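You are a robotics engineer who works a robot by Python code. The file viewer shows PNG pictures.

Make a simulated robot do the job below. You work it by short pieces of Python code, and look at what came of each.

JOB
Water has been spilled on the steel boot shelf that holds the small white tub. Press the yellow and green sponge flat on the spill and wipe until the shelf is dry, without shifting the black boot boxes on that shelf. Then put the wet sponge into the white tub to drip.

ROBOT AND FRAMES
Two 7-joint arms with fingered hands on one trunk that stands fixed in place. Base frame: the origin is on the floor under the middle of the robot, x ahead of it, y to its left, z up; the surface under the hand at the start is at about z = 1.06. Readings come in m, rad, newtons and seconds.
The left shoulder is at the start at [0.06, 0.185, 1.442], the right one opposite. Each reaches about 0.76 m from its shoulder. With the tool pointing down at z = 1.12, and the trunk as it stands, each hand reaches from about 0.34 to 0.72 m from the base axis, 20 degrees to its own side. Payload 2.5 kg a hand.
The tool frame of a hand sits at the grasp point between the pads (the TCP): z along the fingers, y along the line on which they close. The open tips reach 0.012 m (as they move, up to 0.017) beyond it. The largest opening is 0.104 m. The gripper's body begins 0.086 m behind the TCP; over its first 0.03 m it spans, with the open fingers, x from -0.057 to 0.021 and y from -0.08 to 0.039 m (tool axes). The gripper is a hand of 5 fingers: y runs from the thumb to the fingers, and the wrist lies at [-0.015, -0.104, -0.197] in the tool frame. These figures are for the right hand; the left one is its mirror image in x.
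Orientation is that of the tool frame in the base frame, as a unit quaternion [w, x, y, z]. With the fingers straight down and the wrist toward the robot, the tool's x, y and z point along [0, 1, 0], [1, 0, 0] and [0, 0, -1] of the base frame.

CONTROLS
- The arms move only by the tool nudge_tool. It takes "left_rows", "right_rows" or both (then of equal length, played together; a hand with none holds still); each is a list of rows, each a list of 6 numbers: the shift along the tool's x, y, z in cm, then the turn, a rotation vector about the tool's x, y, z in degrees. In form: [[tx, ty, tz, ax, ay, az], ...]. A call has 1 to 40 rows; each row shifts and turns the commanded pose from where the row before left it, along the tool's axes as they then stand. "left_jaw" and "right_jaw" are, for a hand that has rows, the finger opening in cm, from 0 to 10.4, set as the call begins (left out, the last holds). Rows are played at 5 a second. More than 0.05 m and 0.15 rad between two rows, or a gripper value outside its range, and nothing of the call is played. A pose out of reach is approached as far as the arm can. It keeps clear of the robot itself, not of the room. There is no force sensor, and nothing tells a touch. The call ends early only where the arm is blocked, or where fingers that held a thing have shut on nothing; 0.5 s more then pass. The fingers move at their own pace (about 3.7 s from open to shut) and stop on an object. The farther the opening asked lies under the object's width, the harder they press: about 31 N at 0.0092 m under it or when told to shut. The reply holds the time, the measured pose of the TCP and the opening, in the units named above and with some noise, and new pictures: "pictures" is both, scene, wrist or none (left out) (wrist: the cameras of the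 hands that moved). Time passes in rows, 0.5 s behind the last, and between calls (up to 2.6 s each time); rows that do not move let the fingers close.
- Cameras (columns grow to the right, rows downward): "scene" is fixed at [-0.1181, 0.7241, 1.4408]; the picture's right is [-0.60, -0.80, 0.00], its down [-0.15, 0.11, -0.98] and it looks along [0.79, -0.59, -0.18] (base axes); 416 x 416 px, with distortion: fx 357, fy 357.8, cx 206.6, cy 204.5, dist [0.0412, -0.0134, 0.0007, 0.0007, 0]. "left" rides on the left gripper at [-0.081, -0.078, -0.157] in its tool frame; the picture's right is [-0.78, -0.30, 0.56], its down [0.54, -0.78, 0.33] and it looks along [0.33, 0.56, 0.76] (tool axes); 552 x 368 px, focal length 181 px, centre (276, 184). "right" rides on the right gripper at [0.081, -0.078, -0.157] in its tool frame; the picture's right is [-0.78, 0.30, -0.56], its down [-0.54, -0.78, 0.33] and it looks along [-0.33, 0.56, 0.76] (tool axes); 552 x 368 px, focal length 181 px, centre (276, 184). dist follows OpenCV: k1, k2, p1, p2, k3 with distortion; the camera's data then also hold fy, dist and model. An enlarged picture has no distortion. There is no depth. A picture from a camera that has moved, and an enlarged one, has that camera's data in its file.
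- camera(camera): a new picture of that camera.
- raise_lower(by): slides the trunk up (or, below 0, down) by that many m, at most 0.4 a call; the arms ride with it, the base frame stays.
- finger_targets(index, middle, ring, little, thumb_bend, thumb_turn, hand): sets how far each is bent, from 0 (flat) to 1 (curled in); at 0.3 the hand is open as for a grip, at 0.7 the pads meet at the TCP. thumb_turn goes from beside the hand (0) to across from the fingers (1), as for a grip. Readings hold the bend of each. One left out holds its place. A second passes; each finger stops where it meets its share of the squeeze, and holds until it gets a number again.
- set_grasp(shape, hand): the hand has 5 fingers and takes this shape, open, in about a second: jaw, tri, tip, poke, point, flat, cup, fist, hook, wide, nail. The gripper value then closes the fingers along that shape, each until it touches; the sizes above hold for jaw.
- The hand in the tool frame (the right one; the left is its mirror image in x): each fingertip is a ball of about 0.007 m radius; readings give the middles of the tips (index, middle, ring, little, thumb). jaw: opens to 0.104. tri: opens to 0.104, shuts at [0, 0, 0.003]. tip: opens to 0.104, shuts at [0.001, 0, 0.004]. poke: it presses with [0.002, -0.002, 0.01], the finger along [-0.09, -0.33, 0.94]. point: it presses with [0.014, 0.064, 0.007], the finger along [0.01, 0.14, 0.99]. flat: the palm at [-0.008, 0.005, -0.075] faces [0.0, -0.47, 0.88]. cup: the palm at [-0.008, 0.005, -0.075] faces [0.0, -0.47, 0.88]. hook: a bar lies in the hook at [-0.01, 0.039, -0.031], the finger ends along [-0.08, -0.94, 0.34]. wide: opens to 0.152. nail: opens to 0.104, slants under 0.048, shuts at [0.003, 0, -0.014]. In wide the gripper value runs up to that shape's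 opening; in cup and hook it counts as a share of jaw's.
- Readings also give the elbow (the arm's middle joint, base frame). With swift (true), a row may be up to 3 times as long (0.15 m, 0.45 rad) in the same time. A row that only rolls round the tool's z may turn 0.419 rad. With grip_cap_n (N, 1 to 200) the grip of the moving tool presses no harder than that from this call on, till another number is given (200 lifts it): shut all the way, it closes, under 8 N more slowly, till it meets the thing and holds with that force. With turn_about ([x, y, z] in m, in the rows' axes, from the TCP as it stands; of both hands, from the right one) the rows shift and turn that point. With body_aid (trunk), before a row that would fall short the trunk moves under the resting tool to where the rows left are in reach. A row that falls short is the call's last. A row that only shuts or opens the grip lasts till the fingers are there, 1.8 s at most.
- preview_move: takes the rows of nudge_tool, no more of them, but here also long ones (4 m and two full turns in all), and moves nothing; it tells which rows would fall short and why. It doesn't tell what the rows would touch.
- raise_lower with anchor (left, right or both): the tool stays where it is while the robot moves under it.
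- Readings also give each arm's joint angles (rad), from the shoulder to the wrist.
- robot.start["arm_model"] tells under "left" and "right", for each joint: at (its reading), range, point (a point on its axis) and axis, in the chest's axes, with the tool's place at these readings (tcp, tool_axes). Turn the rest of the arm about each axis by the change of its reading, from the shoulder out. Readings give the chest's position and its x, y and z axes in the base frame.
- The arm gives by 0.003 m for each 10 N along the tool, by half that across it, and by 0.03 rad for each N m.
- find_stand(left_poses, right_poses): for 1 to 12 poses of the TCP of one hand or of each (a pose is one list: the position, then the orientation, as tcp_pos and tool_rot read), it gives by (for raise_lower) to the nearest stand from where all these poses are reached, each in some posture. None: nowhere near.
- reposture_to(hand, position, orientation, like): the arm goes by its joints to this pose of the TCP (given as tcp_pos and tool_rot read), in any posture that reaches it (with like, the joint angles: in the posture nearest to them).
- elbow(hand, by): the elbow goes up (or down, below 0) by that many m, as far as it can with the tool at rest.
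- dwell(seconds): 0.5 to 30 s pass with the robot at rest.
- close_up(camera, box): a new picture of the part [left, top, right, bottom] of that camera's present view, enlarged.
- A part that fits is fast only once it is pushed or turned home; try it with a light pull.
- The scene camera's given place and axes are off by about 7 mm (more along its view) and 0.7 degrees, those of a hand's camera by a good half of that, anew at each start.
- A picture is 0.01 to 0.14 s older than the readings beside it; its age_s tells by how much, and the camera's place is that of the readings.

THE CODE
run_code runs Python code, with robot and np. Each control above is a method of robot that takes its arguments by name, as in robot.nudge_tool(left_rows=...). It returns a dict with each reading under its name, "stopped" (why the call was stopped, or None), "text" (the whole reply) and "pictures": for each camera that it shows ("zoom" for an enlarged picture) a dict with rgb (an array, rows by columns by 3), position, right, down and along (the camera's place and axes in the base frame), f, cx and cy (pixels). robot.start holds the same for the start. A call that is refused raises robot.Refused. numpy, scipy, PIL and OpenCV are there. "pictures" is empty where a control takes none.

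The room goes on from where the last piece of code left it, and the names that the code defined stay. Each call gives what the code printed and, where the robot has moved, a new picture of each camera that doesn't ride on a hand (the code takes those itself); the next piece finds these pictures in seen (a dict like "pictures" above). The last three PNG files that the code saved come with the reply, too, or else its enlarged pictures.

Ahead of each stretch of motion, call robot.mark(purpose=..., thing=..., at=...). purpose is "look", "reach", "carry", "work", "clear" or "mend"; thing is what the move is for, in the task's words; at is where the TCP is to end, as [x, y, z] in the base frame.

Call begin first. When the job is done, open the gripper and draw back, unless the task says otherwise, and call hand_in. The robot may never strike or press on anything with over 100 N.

Request:
begin()

```text
The code runs in /workdir/runs/start0.
time: 0.0
left_tcp_pos: [0.3681, 0.2458, 1.423]
left_tool_rot: [0.0, 0.707, 0.707, 0.0]
left_width: 0.1037
left_shape: jaw
left_bend: [0.3, 0.3, 0.3, 0.3, 0.3, 0.97]
left_fingertips: [[-0.0065, 0.0572, 0.0032], [0.0111, 0.0595, 0.0034], [0.0277, 0.0599, 0.0008], [0.0431, 0.0571, -0.0195], [0.0002, -0.0587, 0.0018]]
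left_joint angles: [-0.052, 1.927, 0.658, 2.18, 1.754, -1.358, 0.817]
left_elbow: [0.0793, 0.4354, 1.5484]
right_tcp_pos: [0.3686, -0.1047, 1.375]
right_tool_rot: [-0.001, 0.707, 0.707, 0.0]
right_width: 0.1037
right_shape: jaw
right_bend: [0.3, 0.3, 0.3, 0.3, 0.3, 0.97]
right_fingertips: [[0.0059, 0.0586, 0.0029], [-0.0113, 0.0592, 0.0043], [-0.028, 0.0593, -0.0008], [-0.0434, 0.0573, -0.0187], [-0.0001, -0.0588, 0.0024]]
right_joint angles: [1.723, 0.785, -1.119, 2.304, -1.773, 1.861, -1.73]
right_elbow: [0.2601, -0.3649, 1.4801]
trunk travel left (down, up): [-0.837, 0.103]
chest position: [0.0011, 0.0011, 1.4412]
chest axes: [[1.0, 0.0, 0.0], [0.0, 1.0, 0.0], [0.0, 0.0, 1.0]]
at 0 s; pictures: scene
```

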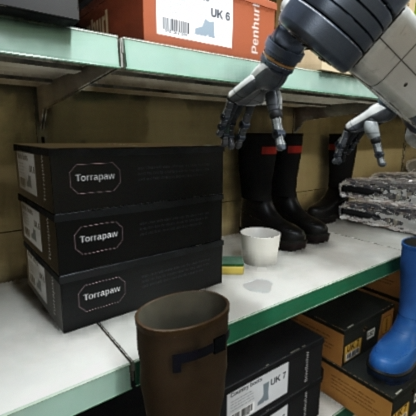

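```python
from PIL import Image
import json
print(robot.start.keys())
print(robot.start['text'])
print(json.dumps(robot.start['arm_model'],default=lambda x: x.tolist()))
def save(p,name,s=1):
    im=Image.fromarray(np.asarray(p['rgb']).astype(np.uint8))
    if s!=1: im=im.resize((int(im.width*s),int(im.height*s)),Image.LANCZOS)
    im.save(name)
L0=robot.camera(camera='left')['pictures']['left']; save(L0,'l0.png',2)
R0=robot.camera(camera='right')['pictures']['right']; save(R0,'r0.png',2)
Z0=robot.close_up(camera='scene',box=[200,210,310,320])['pictures']['zoom']; save(Z0,'z0.png')
for p in (L0,R0,Z0): print({k:v for k,v in p.items() if k!='rgb'},p['rgb'].shape)
```

```text
dict_keys(['stopped', 'text', 'time', 'left_tcp_pos', 'left_tool_rot', 'left_width', 'left_shape', 'left_bend', 'left_fingertips', 'left_joint angles', 'left_elbow', 'right_tcp_pos', 'right_tool_rot', 'right_width', 'right_shape', 'right_bend', 'right_fingertips', 'right_joint angles', 'right_elbow', 'trunk travel left (down, up)', 'chest position', 'chest axes', 'pictures', 'arm_model'])
time: 0.0
left_tcp_pos: [0.3681, 0.2458, 1.423]
left_tool_rot: [0.0, 0.707, 0.707, 0.0]
left_width: 0.1037
left_shape: jaw
left_bend: [0.3, 0.3, 0.3, 0.3, 0.3, 0.97]
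left_fingertips: [[-0.0065, 0.0572, 0.0032], [0.0111, 0.0595, 0.0034], [0.0277, 0.0599, 0.0008], [0.0431, 0.0571, -0.0195], [0.0002, -0.0587, 0.0018]]
left_joint angles: [-0.052, 1.927, 0.658, 2.18, 1.754, -1.358, 0.817]
left_elbow: [0.0793, 0.4354, 1.5484]
right_tcp_pos: [0.3686, -0.1047, 1.375]
right_tool_rot: [-0.001, 0.707, 0.707, 0.0]
right_width: 0.1037
right_shape: jaw
right_bend: [0.3, 0.3, 0.3, 0.3, 0.3, 0.97]
right_fingertips: [[0.0059, 0.0586, 0.0029], [-0.0113, 0.0592, 0.0043], [-0.028, 0.0593, -0.0008], [-0.0434, 0.0573, -0.0187], [-0.0001, -0.0588, 0.0024]]
right_joint angles: [1.723, 0.785, -1.119, 2.304, -1.773, 1.861, -1.73]
right_elbow: [0.2601, -0.3649, 1.4801]
trunk travel left (down, up): [-0.837, 0.103]
chest position: [0.0011, 0.0011, 1.4412]
chest axes: [[1.0, 0.0, 0.0], [0.0, 1.0, 0.0], [0.0, 0.0, 1.0]]
{"left": {"at": [-0.05323, 1.92754, 0.65712, 2.18061, 1.75388, -1.35769, 0.81681], "range": [[-1.15192, 2.96706], [-0.40143, 2.56563], [-2.56563, 2.56563], [0.03491, 2.51327], [-2.86234, 2.86234], [-2.00713, 2.00713], [-3.00197, 3.00197]], "point": [[0.06, 0.1262, 0.0], [0.06, 0.185, 0.0], [0.0615, 0.2609, 0.0283], [0.0814, 0.4337, 0.1048], [0.1462, 0.3874, 0.136], [0.2633, 0.2616, 0.1775], [0.2965, 0.2617, 0.1336]], "axis": [[0.0, -1.0, 0.0], [0.9986, 0.0, -0.0532], [-0.0186, -0.937, -0.3488], [0.5706, 0.2766, -0.7733], [-0.6624, 0.7115, -0.2343], [-0.5812, -0.6855, -0.4386], [-0.6021, -0.0003, 0.7984]], "slides": [false, false, false, false, false, false, false], "tcp": [0.3679, 0.2467, -0.0197], "tool_axes": [[-0.0012, 1.0, -0.0005], [1.0, 0.0012, 0.0004], [0.0004, -0.0005, -1.0]]}, "right": {"at": [1.72281, 0.7861, -1.11945, 2.30418, -1.7736, 1.86, -1.73032], "range": [[-1.15192, 2.96706], [-0.40143, 2.56563], [-2.56563, 2.56563], [0.03491, 2.51327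], [-2.86234, 2.86234], [-2.00713, 2.00713], [-3.00197, 3.00197]], "point": [[0.06, -0.1262, 0.0], [0.06, -0.185, 0.0], [0.1165, -0.2423, 0.0087], [0.2598, -0.3633, 0.0394], [0.2737, -0.2866, 0.0748], [0.265, -0.1194, 0.1314], [0.2981, -0.1194, 0.0874]], "axis": [[0.0, -1.0, 0.0], [0.1515, 0.0, -0.9885], [0.6984, -0.7076, 0.107], [-0.4414, -0.3082, 0.8427], [-0.049, 0.9461, 0.3203], [-0.7887, 0.1601, -0.5936], [0.6014, 0.0001, -0.799]], "slides": [false, false, false, false, false, false, false], "tcp": [0.3693, -0.1043, -0.0659], "tool_axes": [[0.0009, 1.0, 0.0009], [1.0, -0.0009, -0.0006], [-0.0006, 0.0009, -1.0]]}}
{'position': array([0.2903, 0.1662, 1.579 ]), 'right': array([-0.2954, -0.7764, -0.5567]), 'down': array([-0.777 ,  0.5344, -0.333 ]), 'along': array([ 0.556 ,  0.3342, -0.761 ]), 'f': 181.2, 'cx': 276.0, 'cy': 184.0, 'age_s': 0.035} (368, 552, 3)
{'position': array([ 0.2916, -0.0234,  1.5328]), 'right': array([ 0.296 , -0.7774,  0.5551]), 'down': array([-0.7773, -0.5337, -0.333 ]), 'along': array([ 0.5552, -0.333 , -0.7622]), 'f': 181.2, 'cx': 276.0, 'cy': 184.0, 'age_s': 0.041} (368, 552, 3)
{'position': array([-0.1181,  0.7241,  1.4408]), 'right': array([-0.6018, -0.7986,  0.    ]), 'down': array([-0.1471,  0.1108, -0.9829]), 'along': array([ 0.785 , -0.5915, -0.1842]), 'f': 1354.3, 'cx': 25.1, 'cy': -19.9, 'age_s': 0.109} (416, 416, 3)
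at 0 s; pictures: l0.png, r0.png, z0.png
```

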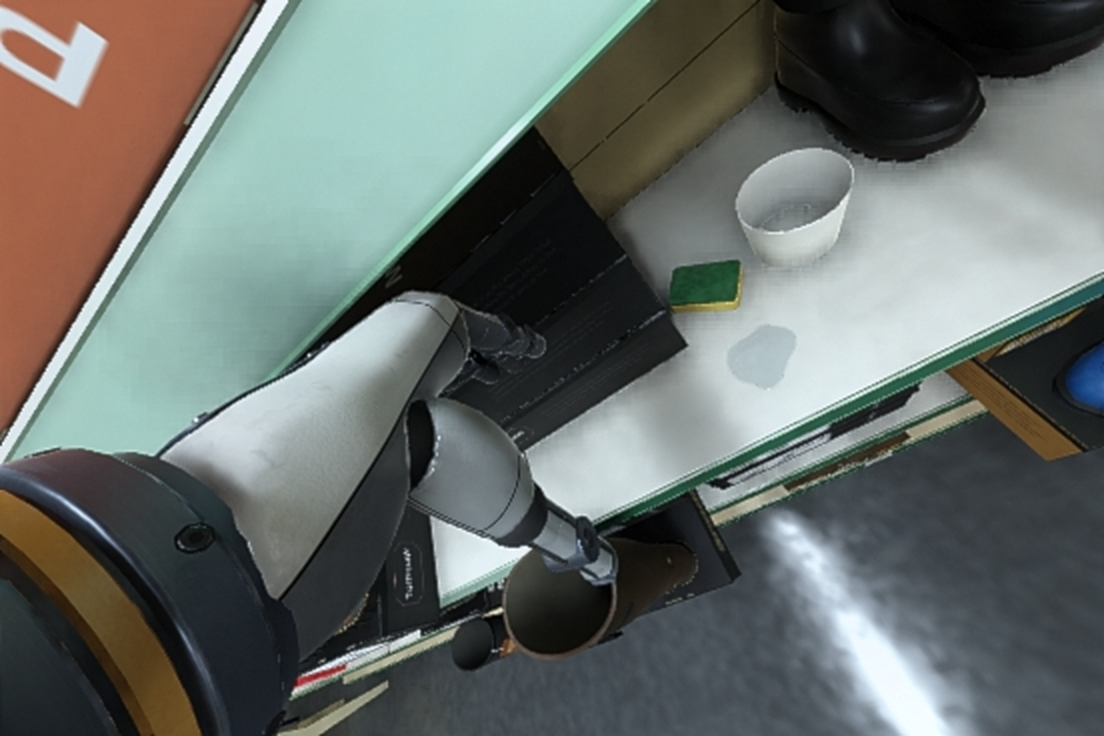

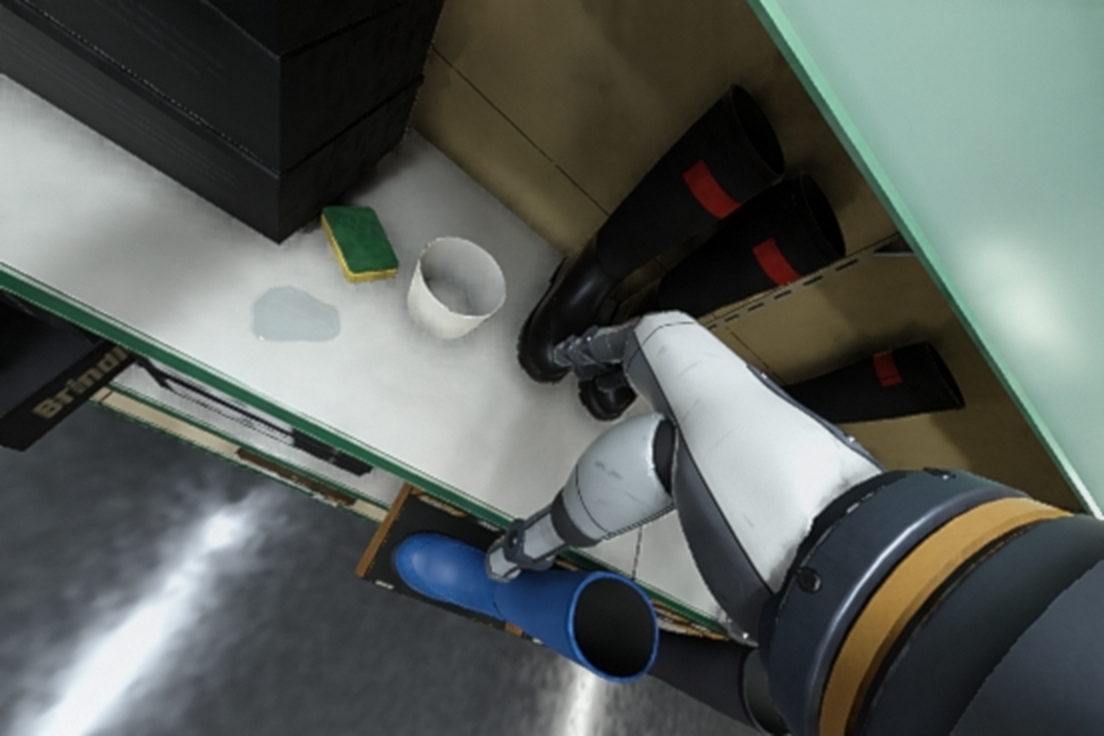

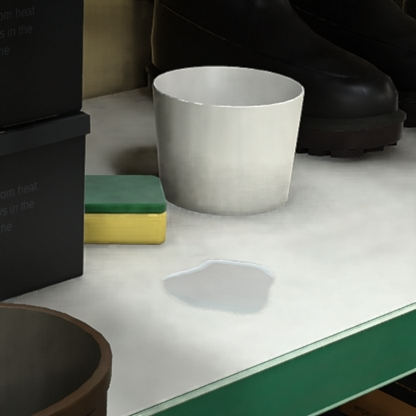

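```python
ZL=robot.close_up(camera='left',box=[320,65,450,205])['pictures']['zoom']; save(ZL,'zl.png',2)
ZR=robot.close_up(camera='right',box=[115,80,265,190])['pictures']['zoom']; save(ZR,'zr.png',2)
S0=robot.camera(camera='scene')['pictures']['scene']; save(S0,'s0.png',2.5)
for p in (ZL,ZR,S0): print({k:v for k,v in p.items() if k!='rgb'},p['rgb'].shape)
```

```text
{'position': array([0.2903, 0.1662, 1.579 ]), 'right': array([-0.2954, -0.7764, -0.5567]), 'down': array([-0.777 ,  0.5344, -0.333 ]), 'along': array([ 0.556 ,  0.3342, -0.761 ]), 'f': 476.2, 'cx': -10.5, 'cy': 312.8, 'age_s': 0.035} (368, 552, 3)
{'position': array([ 0.2916, -0.0234,  1.5328]), 'right': array([ 0.296 , -0.7774,  0.5551]), 'down': array([-0.7773, -0.5337, -0.333 ]), 'along': array([ 0.5552, -0.333 , -0.7622]), 'f': 606.1, 'cx': 563.7, 'cy': 347.9, 'age_s': 0.041} (368, 552, 3)
{'position': array([-0.1181,  0.7241,  1.4408]), 'right': array([-0.6018, -0.7986,  0.    ]), 'down': array([-0.1471,  0.1108, -0.9829]), 'along': array([ 0.785 , -0.5915, -0.1842]), 'f': 357.0, 'cx': 206.6, 'cy': 204.5, 'fy': 357.8, 'dist': array([ 0.0412, -0.0134,  0.0007,  0.0007,  0.    ]), 'model': 'radial', 'age_s': 0.109} (416, 416, 3)
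at 0 s; pictures: zl.png, zr.png, s0.png
```

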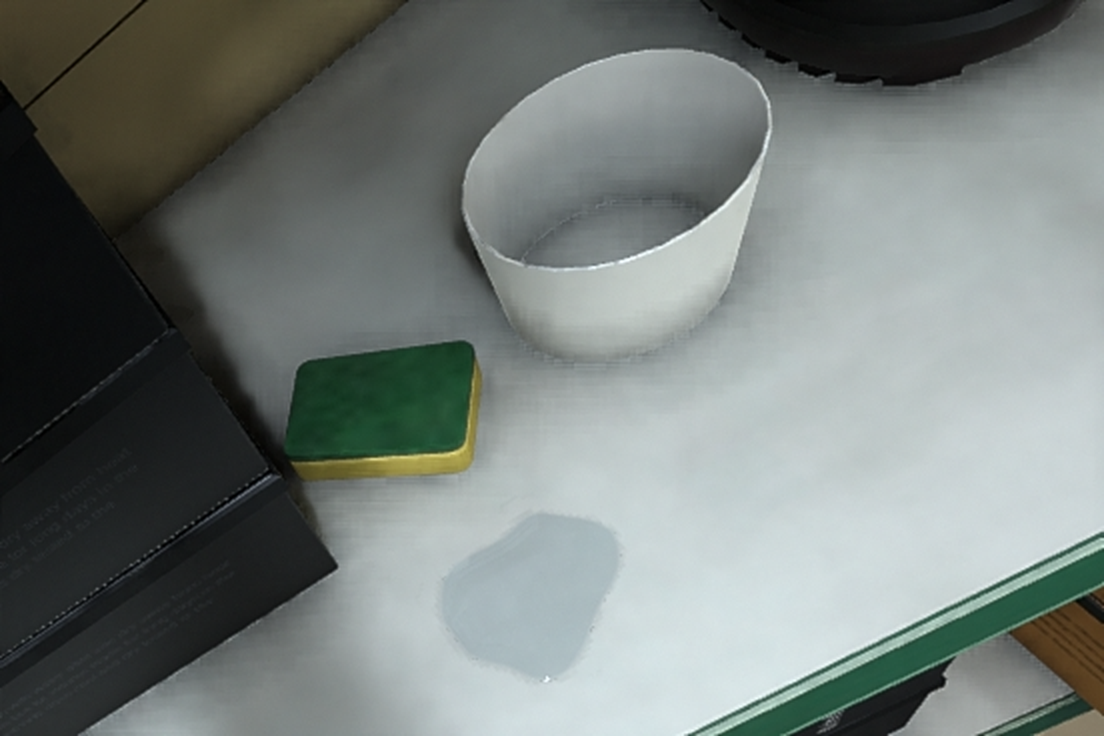

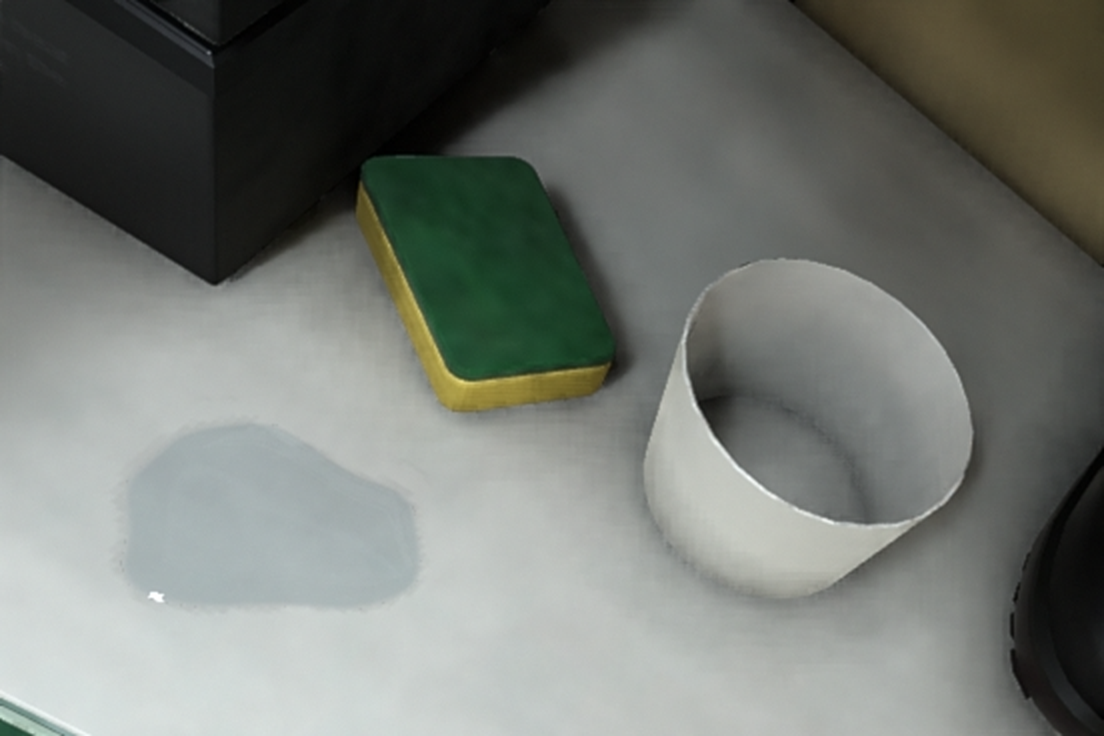

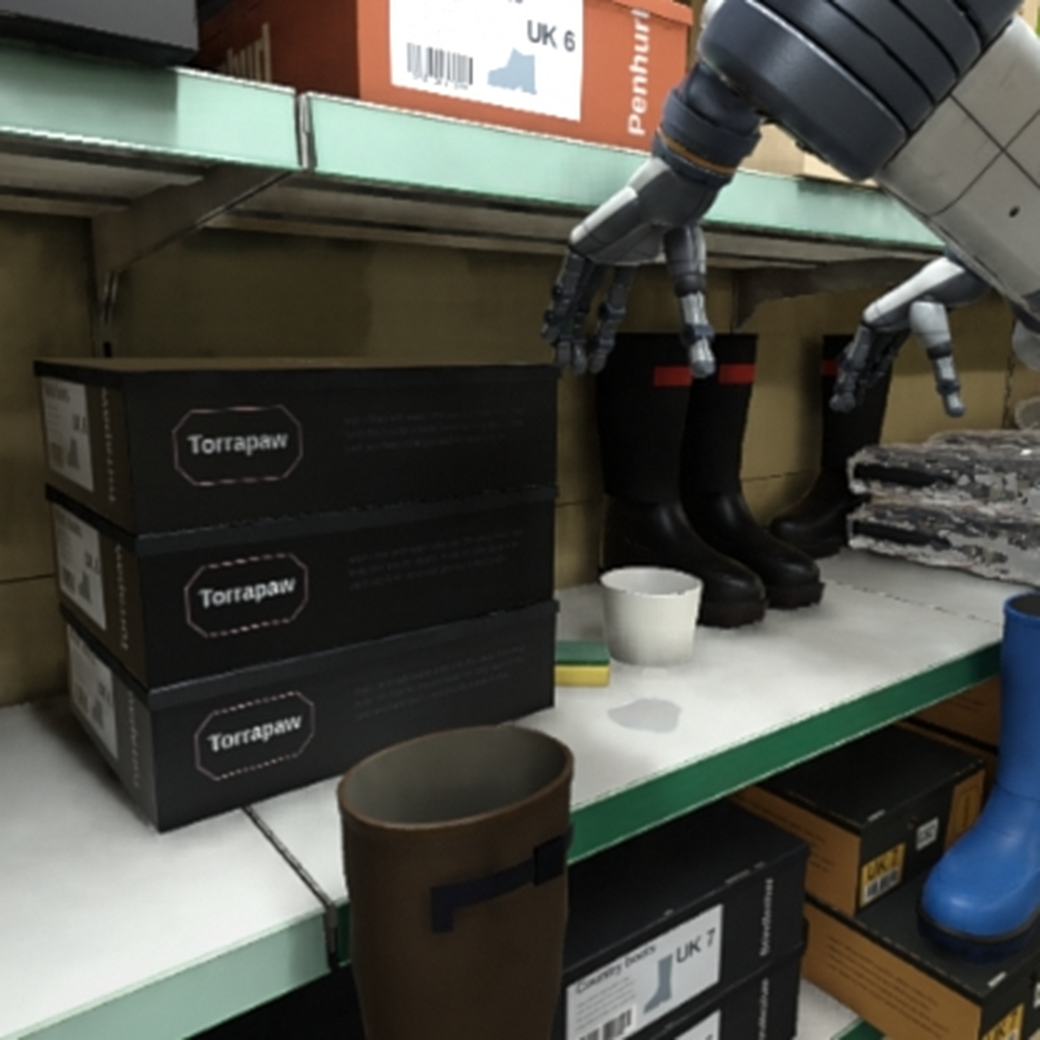

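```python
import cv2
np.set_printoptions(precision=4,suppress=True)
def ray(p,u,v,s=1):
    u=(u+.5)/s-.5; v=(v+.5)/s-.5
    if 'dist' in p:
        K=np.array([[p['f'],0,p['cx']],[0,p['fy'],p['cy']],[0,0,1]])
        x,y=cv2.undistortPoints(np.array([[[u,v]]],float),K,np.array(p['dist']))[0,0]
    else: x=(u-p['cx'])/p['f']; y=(v-p['cy'])/p['f']
    d=np.array(p['along'])+x*np.array(p['right'])+y*np.array(p['down'])
    return np.array(p['position']),d/np.linalg.norm(d)
def tri(*rs):
    A=np.zeros((3,3));b=np.zeros(3)
    for o,d in rs:
        M=np.eye(3)-np.outer(d,d);A+=M;b+=M@o
    x=np.linalg.solve(A,b)
    return x,np.array([np.linalg.norm(np.cross(x-o,d)) for o,d in rs])
def onz(r,z):
    o,d=r; return o+d*(z-o[2])/d[2]
def proj(p,X,s=1):
    X=np.atleast_2d(X)-np.array(p['position'])
    z=X@np.array(p['along']); x=X@np.array(p['right'])/z; y=X@np.array(p['down'])/z
    if 'dist' in p:
        k1,k2,p1,p2,k3=p['dist'];r2=x*x+y*y;f=1+k1*r2+k2*r2*r2
        x,y=x*f+2*p1*x*y+p2*(r2+2*x*x),y*f+p1*(r2+2*y*y)+2*p2*x*y
    return (np.c_[p['cx']+p['f']*x,p['cy']+p.get('fy',p['f'])*y]+.5)*s-.5
print('box corner',tri(ray(ZL,338,567,2),ray(ZR,215,284,2)),tri(ray(ZL,338,567,2),ray(ZR,215,284,2),ray(Z0,83,275)))
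sp={}
for n,l,r in [('A',(298,361),(525,155)),('B',(475,338),(618,362)),('C',(465,452),(452,381)),('D',(284,461),(357,157))]:
    sp[n]=tri(ray(ZL,*l,2),ray(ZR,*r,2)); print(n,sp[n])
print('C3',tri(ray(ZL,465,452,2),ray(ZR,452,381,2),ray(Z0,167,205)))
print('glint',tri(ray(ZL,546,679,2),ray(ZR,156,597,2)))
for z in (1.05,1.06):
  print(z)
  print('puddle L',np.array([onz(ray(ZL,*q,2),z) for q in [(540,513),(600,521),(620,545),(595,620),(565,672),(545,680),(475,657),(443,610),(447,578),(495,543)]]))
  print('puddle R',np.array([onz(ray(ZR,*q,2),z) for q in [(130,480),(180,435),(250,424),(320,458),(400,492),(417,545),(405,592),(350,607),(190,605),(130,580)]]))
  print('puddle S',np.array([onz(ray(Z0,*q),z) for q in [(163,281),(210,260),(255,263),(274,277),(266,305),(245,314),(195,307)]]))
```

```text
box corner (array([0.5607, 0.1712, 1.0548]), array([0.0015, 0.0015])) (array([0.5529, 0.1681, 1.0711]), array([0.0029, 0.004 , 0.002 ]))
A (array([0.6757, 0.1238, 1.0851]), array([0.0031, 0.0031]))
B (array([0.617 , 0.0467, 1.0843]), array([0.0044, 0.0044]))
C (array([0.5647, 0.0861, 1.0822]), array([0.0018, 0.0018]))
D (array([0.6251, 0.1626, 1.0821]), array([0.0011, 0.0011]))
C3 (array([0.5559, 0.086 , 1.101 ]), array([0.0028, 0.0056, 0.004 ]))
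glint (array([0.4547, 0.1182, 1.0329]), array([0.0013, 0.0013]))
1.05
puddle L [[0.5295 0.0723 1.05  ]
 [0.509  0.054  1.05  ]
 [0.4927 0.0546 1.05  ]
 [0.4653 0.0853 1.05  ]
 [0.4496 0.1107 1.05  ]
 [0.4507 0.1202 1.05  ]
 [0.4782 0.1401 1.05  ]
 [0.5096 0.139  1.05  ]
 [0.5244 0.1278 1.05  ]
 [0.5278 0.0983 1.05  ]]
puddle R [[0.479  0.144  1.05  ]
 [0.5025 0.144  1.05  ]
 [0.52   0.1317 1.05  ]
 [0.5228 0.1079 1.05  ]
 [0.5278 0.0805 1.05  ]
 [0.5125 0.0641 1.05  ]
 [0.4937 0.0567 1.05  ]
 [0.4781 0.0672 1.05  ]
 [0.4508 0.1043 1.05  ]
 [0.4486 0.1223 1.05  ]]
puddle S [[0.5527 0.0949 1.05  ]
 [0.5603 0.0404 1.05  ]
 [0.5362 0.0179 1.05  ]
 [0.5098 0.026  1.05  ]
 [0.4799 0.0663 1.05  ]
 [0.4784 0.0884 1.05  ]
 [0.5069 0.1075 1.05  ]]
1.06
puddle L [[0.525  0.0741 1.06  ]
 [0.5048 0.0561 1.06  ]
 [0.4888 0.0568 1.06  ]
 [0.462  0.0869 1.06  ]
 [0.4465 0.1118 1.06  ]
 [0.4476 0.1211 1.06  ]
 [0.4747 0.1406 1.06  ]
 [0.5054 0.1396 1.06  ]
 [0.52   0.1285 1.06  ]
 [0.5233 0.0996 1.06  ]]
puddle R [[0.4751 0.1406 1.06  ]
 [0.4982 0.1406 1.06  ]
 [0.5153 0.1285 1.06  ]
 [0.518  0.1052 1.06  ]
 [0.5229 0.0784 1.06  ]
 [0.5079 0.0623 1.06  ]
 [0.4895 0.055  1.06  ]
 [0.4742 0.0653 1.06  ]
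 [0.4475 0.1017 1.06  ]
 [0.4454 0.1192 1.06  ]]
puddle S [[0.5356 0.111  1.06  ]
 [0.543  0.0579 1.06  ]
 [0.5194 0.0359 1.06  ]
 [0.4937 0.0438 1.06  ]
 [0.4646 0.0831 1.06  ]
 [0.4631 0.1046 1.06  ]
 [0.4909 0.1233 1.06  ]]
at 0 s; pictures: none, as the robot has not moved
```

```python
ZL2=robot.close_up(camera='left',box=[240,40,390,190])['pictures']['zoom']
ZR2=robot.close_up(camera='right',box=[50,0,245,130])['pictures']['zoom']
def saveg(p,name,s=2,g=0.5):
    a=(np.asarray(p['rgb'])/255.)**g*255
    im=Image.fromarray(a.astype(np.uint8)); im.resize((int(im.width*s),int(im.height*s)),Image.LANCZOS).save(name)
saveg(ZL2,'zl2.png');saveg(ZR2,'zr2.png')
Z2=robot.close_up(camera='scene',box=[150,130,330,310])['pictures']['zoom']; saveg(Z2,'z2.png',2.5,0.6)
```

```text
at 0 s; pictures: zl2.png, zr2.png, z2.png
```

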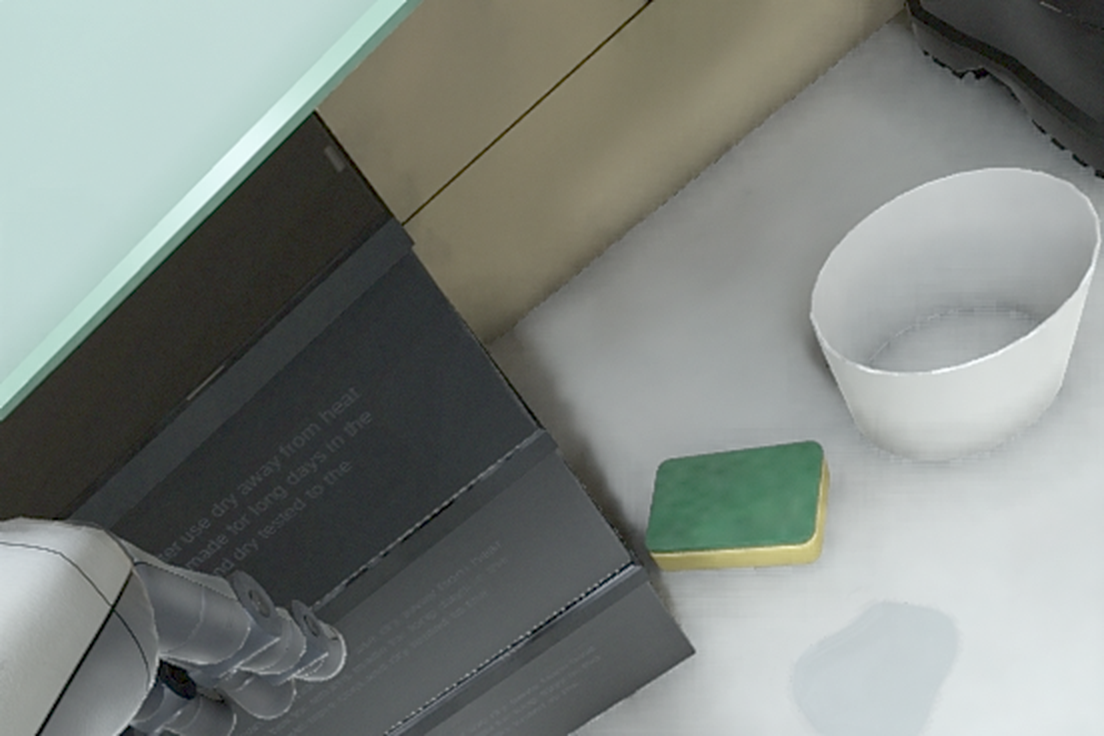

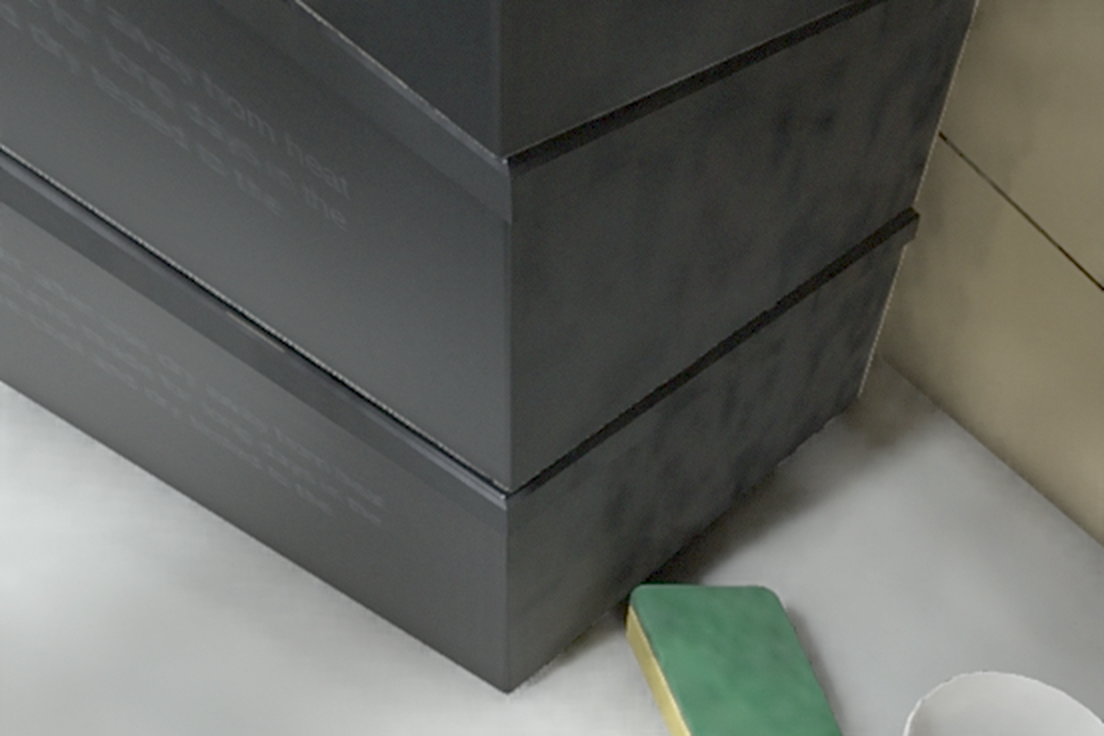

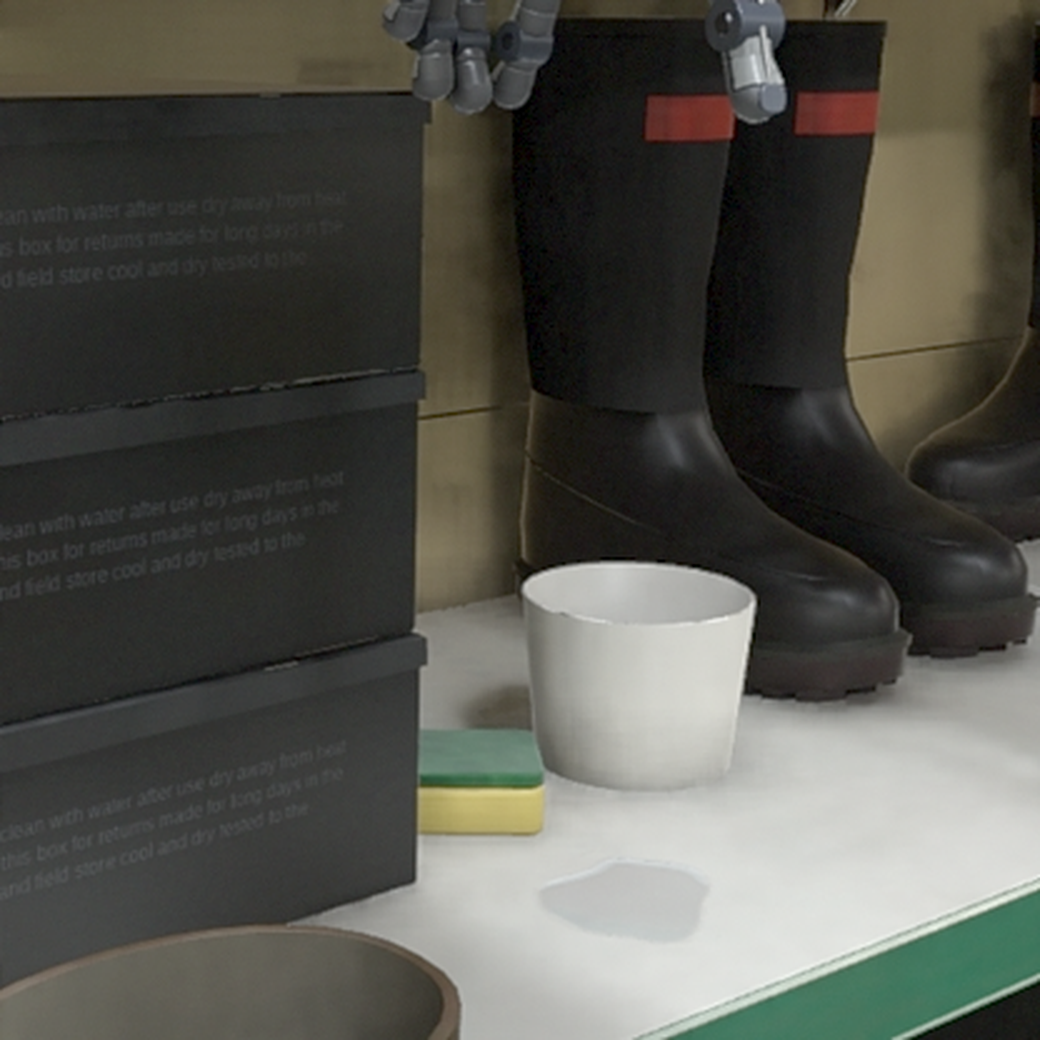

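```python
from scipy.optimize import least_squares
from scipy.spatial.transform import Rotation as Rot
def corr(p,c):
    q=dict(p);R=Rot.from_rotvec(c[3:]).as_matrix()
    q['position']=np.array(p['position'])+c[:3]
    for k in('right','down','along'): q[k]=R@np.array(p[k])
    return q
rimL=[(463,205),(472,160),(520,103),(590,63),(670,48),(735,63),(770,110),(755,165),(700,222),(620,260),(560,269),(500,254)]
rimR=[(683,340),(705,290),(780,258),(850,277),(925,333),(972,425),(955,490),(910,520),(860,524),(790,505),(735,460),(695,395)]
rimS=[(153,84),(175,70),(215,66),(265,70),(304,91),(285,102),(240,107),(195,103),(165,94)]
def unpack(x):
    return dict(cl=x[0:6],cr=x[6:12],cs=x[12:18],zs=x[18],b0=x[19:21],b1=x[21:24],b2=x[24:27],b3=x[27:30],sp=x[30:36],tub=x[36:40],edge=x[40:42])
def spc(s):
    cx,cy,z,a,l,w=s;u=np.array([np.cos(a),np.sin(a),0]);v=np.array([np.sin(a),-np.cos(a),0]);c=np.array([cx,cy,z])
    return dict(A=c+u*l/2+v*w/2,B=c-u*l/2+v*w/2,C=c-u*l/2-v*w/2,D=c+u*l/2-v*w/2)
def res(x,pr=False):
    P=unpack(x);r=[]
    zl,zl2,l0=[corr(p,P['cl']) for p in(ZL,ZL2,L0)];zr,zr2,r0=[corr(p,P['cr']) for p in(ZR,ZR2,R0)];z0,z2,s0=[corr(p,P['cs']) for p in(Z0,Z2,S0)]
    def pt(p,X,uv,s,sig=0.0015):
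        r.extend((proj(p,X,s)[0]-uv)/s/p['f']/sig)
    b0=np.r_[P['b0'],P['zs']]
    pt(zl,b0,(338,567),2);pt(zr,b0,(215,284),2);pt(z0,b0,(83,275),1)
    pt(zl2,P['b1'],(645,567),2);pt(zr2,P['b1'],(506,499),2);pt(z2,P['b1'],(426,637),2.5)
    pt(zl2,P['b2'],(545,430),2);pt(zr2,P['b2'],(508,168),2);pt(z2,P['b2'],(425,371),2.5)
    pt(zl2,P['b3'],(396,219),2);pt(z2,P['b3'],(431,92),2.5)
    c=spc(P['sp'])
    for n,l,rr in [('A',(298,361),(525,155)),('B',(475,338),(618,362)),('C',(465,452),(452,381)),('D',(284,461),(357,157))]:
        pt(zl,c[n],l,2,0.003);pt(zr,c[n],rr,2,0.003)
    pt(z0,c['C'],(167,205),1,0.002);pt(z0,c['B'],(159,176),1,0.002)
    pt(z0,np.r_[c['C'][:2],P['zs']],(166,244),1,0.002)
    pt(z2,[0.3094,0.246,1.4212],(762,102),2.5,0.005);pt(s0,[0.3098,-0.1048,1.3726],(956,408),2.5,0.005)
    t=P['tub']
    for p,pts,s in((zl,rimL,2),(zr,rimR,2),(z0,rimS,1)):
        th=np.linspace(0,2*np.pi,1500);C=proj(p,np.c_[t[0]+t[3]*np.cos(th),t[1]+t[3]*np.sin(th),t[2]+0*th],s).astype(np.float64)
        for q in pts:
            i=np.argmin(np.linalg.norm(C[:-1]-q,axis=1));d=C[i+1]-C[i];d/=np.linalg.norm(d);e=q-C[i]
            r.append((d[0]*e[1]-d[1]*e[0])/s/p['f']/0.003)
    for p,q,s in((zl,(690,734),2),(zl,(1100,533),2),(zr,(2,694),2),(zr,(80,734),2),(z0,(130,415),1),(z0,(414,304),1),(r0,(2,263),2),(r0,(480,502),2)):
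        X=onz(ray(p,*q,s),P['zs']); r.append((X[0]-P['edge'][0]-P['edge'][1]*X[1])/0.003)
        if pr: print(X)
    for k,a,b in(('cl',.004,.007),('cr',.004,.007),('cs',.007,.012)):
        r.extend(P[k][:3]/a);r.extend(P[k][3:]/b)
    r.append((P['zs']-1.06)/0.005)
    return np.array(r)
x0=np.r_[np.zeros(18),1.06,.56,.17,.56,.17,1.17,.56,.17,1.29,.56,.17,1.4,.62,.1,1.09,.9,.095,.065,.62,-.02,1.15,.06,.38,0]
sol=least_squares(res,x0,x_scale=0.01);P=unpack(sol.x)
for k,v in P.items():print(k,v)
print(np.round(res(sol.x,True),1));print(np.sqrt(np.diag(np.linalg.inv(sol.jac.T@sol.jac))))
print(spc(P['sp']))
```

```text
cl [ 0.0021  0.0012 -0.0027  0.0014  0.0022 -0.0077]
cr [-0.0013 -0.0009  0.0028 -0.0033 -0.0066  0.0086]
cs [0.001  0.003  0.0034 0.0059 0.0121 0.0018]
zs 1.0608919837472983
b0 [0.5581 0.1702]
b1 [0.5549 0.1675 1.1785]
b2 [0.5591 0.1682 1.2948]
b3 [0.5557 0.1684 1.4127]
sp [0.6174 0.1048 1.0899 0.9211 0.0956 0.0644]
tub [ 0.6192 -0.0284  1.1494  0.0591]
edge [0.3954 0.0028]
[0.3957 0.0891 1.0609]
[ 0.3953 -0.0677  1.0609]
[0.397  0.1201 1.0609]
[0.3968 0.0973 1.0609]
[0.3968 0.2676 1.0609]
[0.3929 0.0237 1.0609]
[0.3951 0.2905 1.0609]
[ 0.3952 -0.2037  1.0609]
[ 0.9 -0.1 -0.1 -0.4 -0.6  0.3 -2.  -1.1 -0.6  1.8  0.5 -1.2  0.6  0.6
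  0.3 -0.4 -0.5 -0.1 -0.1 -0.   0.2  0.2  0.3  0.8  0.6  0.6  0.8  0.8
  0.5 -0.9  0.  -1.4  0.  -1.2 -0.5 -0.2 -0.9 -0.1  0.4  0.9  0.3  0.5
  0.4  0.4 -0.5 -0.7  0.2  0.5  0.4  0.2 -0.1  0.1  0.1  0.   0.4 -0.4
 -0.5 -0.2  0.2 -0.2  0.6  0.4  0.4 -1.  -1.3  0.1  0.4  0.2 -0.2  0.4
 -0.4 -0.7  0.   0.   0.   0.1  0.3  0.   0.1  0.  -0.1  0.   0.   0.4
  0.4  0.2 -0.9 -0.4  0.1  0.5  0.3 -0.7  0.2  0.3 -1.1 -0.3 -0.2  0.7
 -0.5 -0.9  1.2  0.1  0.4  0.5  0.5  1.   0.2  0.2]
[0.0028 0.0028 0.0024 0.0047 0.0048 0.0051 0.0028 0.0033 0.0024 0.005
 0.0049 0.0052 0.0051 0.0051 0.0044 0.0055 0.006  0.0057 0.0035 0.0041
 0.0033 0.0038 0.003  0.003  0.0035 0.0028 0.0025 0.0038 0.0028 0.0024
 0.0046 0.0034 0.0037 0.0105 0.0014 0.0013 0.0046 0.0037 0.0035 0.0007
 0.0034 0.0085]
{'A': array([0.6719, 0.1234, 1.0899]), 'B': array([0.6141, 0.0473, 1.0899]), 'C': array([0.5628, 0.0862, 1.0899]), 'D': array([0.6206, 0.1623, 1.0899])}
at 0 s; pictures: none, as the robot has not moved
```

```python
zl,zl2,l0=[corr(p,P['cl']) for p in(ZL,ZL2,L0)];zr,zr2,r0=[corr(p,P['cr']) for p in(ZR,ZR2,R0)];z0,z2,s0=[corr(p,P['cs']) for p in(Z0,Z2,S0)]
ZS=P['zs']
def ortho(p,z=ZS,xr=(0.36,0.86),yr=(-0.2,0.3),res_=0.001):
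    xs=np.arange(xr[1],xr[0],-res_);ys=np.arange(yr[1],yr[0],-res_)
    X,Y=np.meshgrid(xs,ys,indexing='ij');uv=proj(p,np.c_[X.ravel(),Y.ravel(),np.full(X.size,z)]).astype(np.float32)
    im=cv2.remap(np.asarray(p['rgb']).astype(np.uint8),uv[:,0].reshape(X.shape),uv[:,1].reshape(X.shape),cv2.INTER_LINEAR)
    for x in np.arange(np.ceil(xr[0]/.05)*.05,xr[1],.05):
        i=int(round((xr[1]-x)/res_));cv2.line(im,(0,i),(im.shape[1],i),(255,80,80),1);cv2.putText(im,'%.2f'%x,(0,i-2),0,.35,(255,0,0))
    for y in np.arange(np.ceil(yr[0]/.05)*.05,yr[1],.05):
        j=int(round((yr[1]-y)/res_));cv2.line(im,(j,0),(j,im.shape[0]),(255,80,80),1);cv2.putText(im,'%.2f'%y,(j+1,10),0,.35,(255,0,0))
    return im
Image.fromarray(np.hstack([ortho(zl),ortho(zr),ortho(z0)])).save('o.png')
pudL=np.array([onz(ray(zl,*q,2),ZS) for q in [(540,513),(600,521),(620,545),(595,620),(565,672),(545,680),(475,657),(443,610),(447,578),(495,543)]])
pudR=np.array([onz(ray(zr,*q,2),ZS) for q in [(130,480),(180,435),(250,424),(320,458),(400,492),(417,545),(405,592),(350,607),(190,605),(130,580)]])
print(pudL,pudR)
print('box far corner',onz(ray(zr2,859,398,2),ZS),onz(ray(zr2,919,214,2),1.1785))
print('wall',onz(ray(zr2,1100,545,2),ZS))
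print('box left corner',onz(ray(s0,160,833,2.5),ZS))
def onx(r,x):
    o,d=r; return o+d*(x-o[0])/d[0]
# upper shelf lower front edge
for x in (0.40,0.42,0.44,0.46,0.48,0.5):
    print(x,'low',onx(ray(l0,655,0,2),x),onx(ray(l0,300,355,2),x),onx(ray(r0,750,0,2),x),onx(ray(r0,1080,505,2),x),onx(ray(s0,310,173,2.5),x),onx(ray(s0,930,250,2.5),x))
    print(x,'top',onx(ray(l0,290,0,2),x),onx(ray(s0,310,95,2.5),x))
print('brown boot top',tri(ray(l0,560,603,2),ray(s0,456,777,2.5)))
print('blue boot top',tri(ray(r0,613,627,2),ray(s0,1055,603,2.5)))
print('black boot toe',onz(ray(r0,520,350,2),ZS),onz(ray(r0,550,383,2),ZS))
```

```text
[[0.5233 0.075  1.0609]
 [0.5032 0.0573 1.0609]
 [0.4873 0.0581 1.0609]
 [0.461  0.0881 1.0609]
 [0.4459 0.1129 1.0609]
 [0.447  0.1221 1.0609]
 [0.474  0.1413 1.0609]
 [0.5044 0.1401 1.0609]
 [0.5188 0.129  1.0609]
 [0.5219 0.1002 1.0609]] [[0.4766 0.1406 1.0609]
 [0.4998 0.1408 1.0609]
 [0.5172 0.1289 1.0609]
 [0.5202 0.1055 1.0609]
 [0.5254 0.0786 1.0609]
 [0.5104 0.0622 1.0609]
 [0.4919 0.0548 1.0609]
 [0.4764 0.065  1.0609]
 [0.4491 0.1013 1.0609]
 [0.4468 0.1189 1.0609]]
box far corner [0.8558 0.1756 1.0609] [0.8551 0.1737 1.1785]
wall [0.8963 0.022  1.0609]
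box left corner [0.5603 0.5652 1.0609]
0.4 low [0.4    0.1299 1.5264] [0.4    0.2822 1.5275] [ 0.4    -0.0389  1.5275] [ 0.4    -0.2814  1.5248] [0.4    0.4912 1.5344] [ 0.4    -0.1929  1.5263]
0.4 top [0.4    0.1909 1.5748] [0.4    0.489  1.5768]
0.42 low [0.42   0.123  1.5171] [0.42   0.3035 1.5184] [ 0.42   -0.0416  1.5261] [ 0.42   -0.3283  1.5228] [0.42   0.4821 1.5379] [ 0.42   -0.2284  1.5295]
0.42 top [0.42   0.1953 1.5745] [0.42   0.4798 1.5819]
0.44 low [0.44   0.116  1.5078] [0.44   0.3249 1.5093] [ 0.44   -0.0442  1.5246] [ 0.44   -0.3752  1.5209] [0.44   0.4729 1.5414] [ 0.44   -0.264   1.5326]
0.44 top [0.44   0.1996 1.5742] [0.44   0.4705 1.5871]
0.46 low [0.46   0.1091 1.4986] [0.46   0.3462 1.5003] [ 0.46   -0.0469  1.5231] [ 0.46   -0.422   1.5189] [0.46   0.4638 1.5449] [ 0.46   -0.2996  1.5358]
0.46 top [0.46   0.204  1.5739] [0.46   0.4613 1.5922]
0.48 low [0.48   0.1021 1.4893] [0.48   0.3675 1.4912] [ 0.48   -0.0496  1.5217] [ 0.48   -0.4689  1.5169] [0.48   0.4547 1.5484] [ 0.48   -0.3352  1.539 ]
0.48 top [0.48   0.2084 1.5736] [0.48   0.4521 1.5973]
0.5 low [0.5    0.0951 1.48  ] [0.5    0.3889 1.4821] [ 0.5    -0.0522  1.5202] [ 0.5    -0.5158  1.515 ] [0.5    0.4456 1.5519] [ 0.5    -0.3708  1.5422]
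0.5 top [0.5    0.2127 1.5734] [0.5    0.4429 1.6024]
brown boot top (array([0.3158, 0.4447, 1.17  ]), array([0.0041, 0.0041]))
blue boot top (array([ 0.3211, -0.4012,  1.1305]), array([0.0029, 0.0029]))
black boot toe [ 0.636  -0.1647  1.0609] [ 0.6152 -0.2369  1.0609]
at 0 s; pictures: o.png
```

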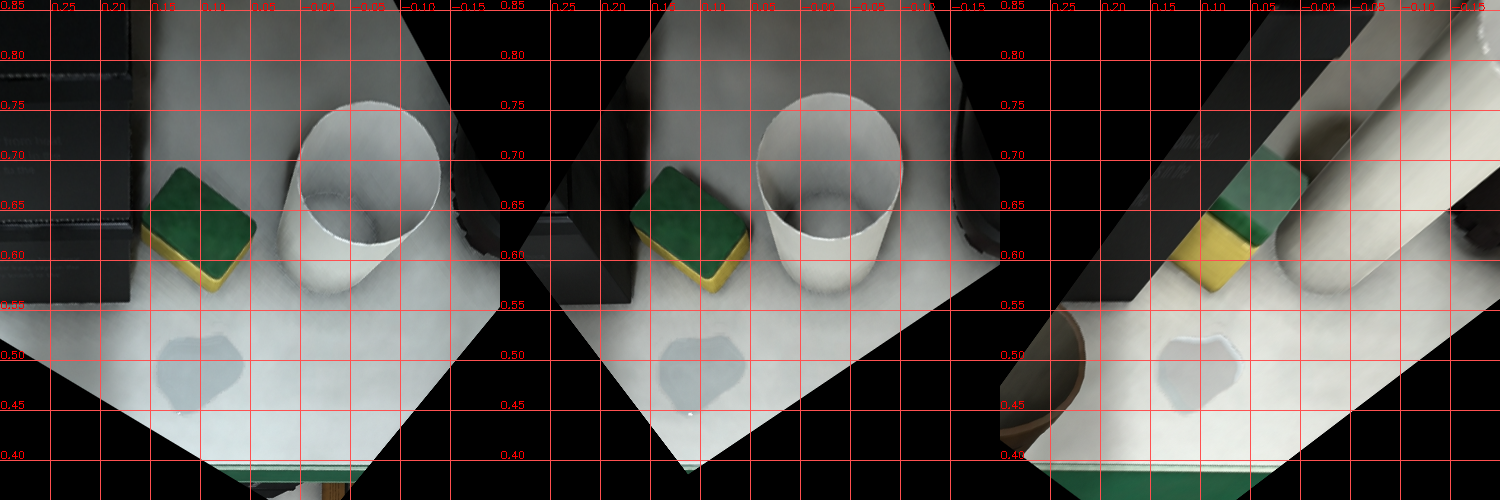

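```python
H1=robot.close_up(camera='scene',box=[200,0,370,170])['pictures']['zoom']
h1=corr(H1,P['cs'])
a=cv2.resize(((np.asarray(H1['rgb'])/255.)**.7*255).astype(np.uint8),None,fx=2.5,fy=2.5,interpolation=cv2.INTER_CUBIC)
def Rq(q): return Rot.from_quat([q[1],q[2],q[3],q[0]]).as_matrix()
st=robot.start;Rl=Rq(st['left_tool_rot']);pl=np.array(st['left_tcp_pos'])
pts=np.vstack([st['left_fingertips'],[[0,0,0],[0.015,-0.104,-0.197],[-0.081,-0.078,-0.157],[0.008,0.005,-0.075]]])
for q in proj(h1,pl+pts@Rl.T,2.5): cv2.circle(a,tuple(int(v) for v in q),5,(255,0,0),-1)
Image.fromarray(a).save('h1.png')
H2=robot.close_up(camera='scene',box=[316,70,416,170])['pictures']['zoom'];saveg(H2,'h2.png',2,.7)
H3=robot.close_up(camera='left',box=[170,120,350,310])['pictures']['zoom'];saveg(H3,'h3.png',2,.6)
```

```text
at 0 s; pictures: h1.png, h2.png, h3.png
```

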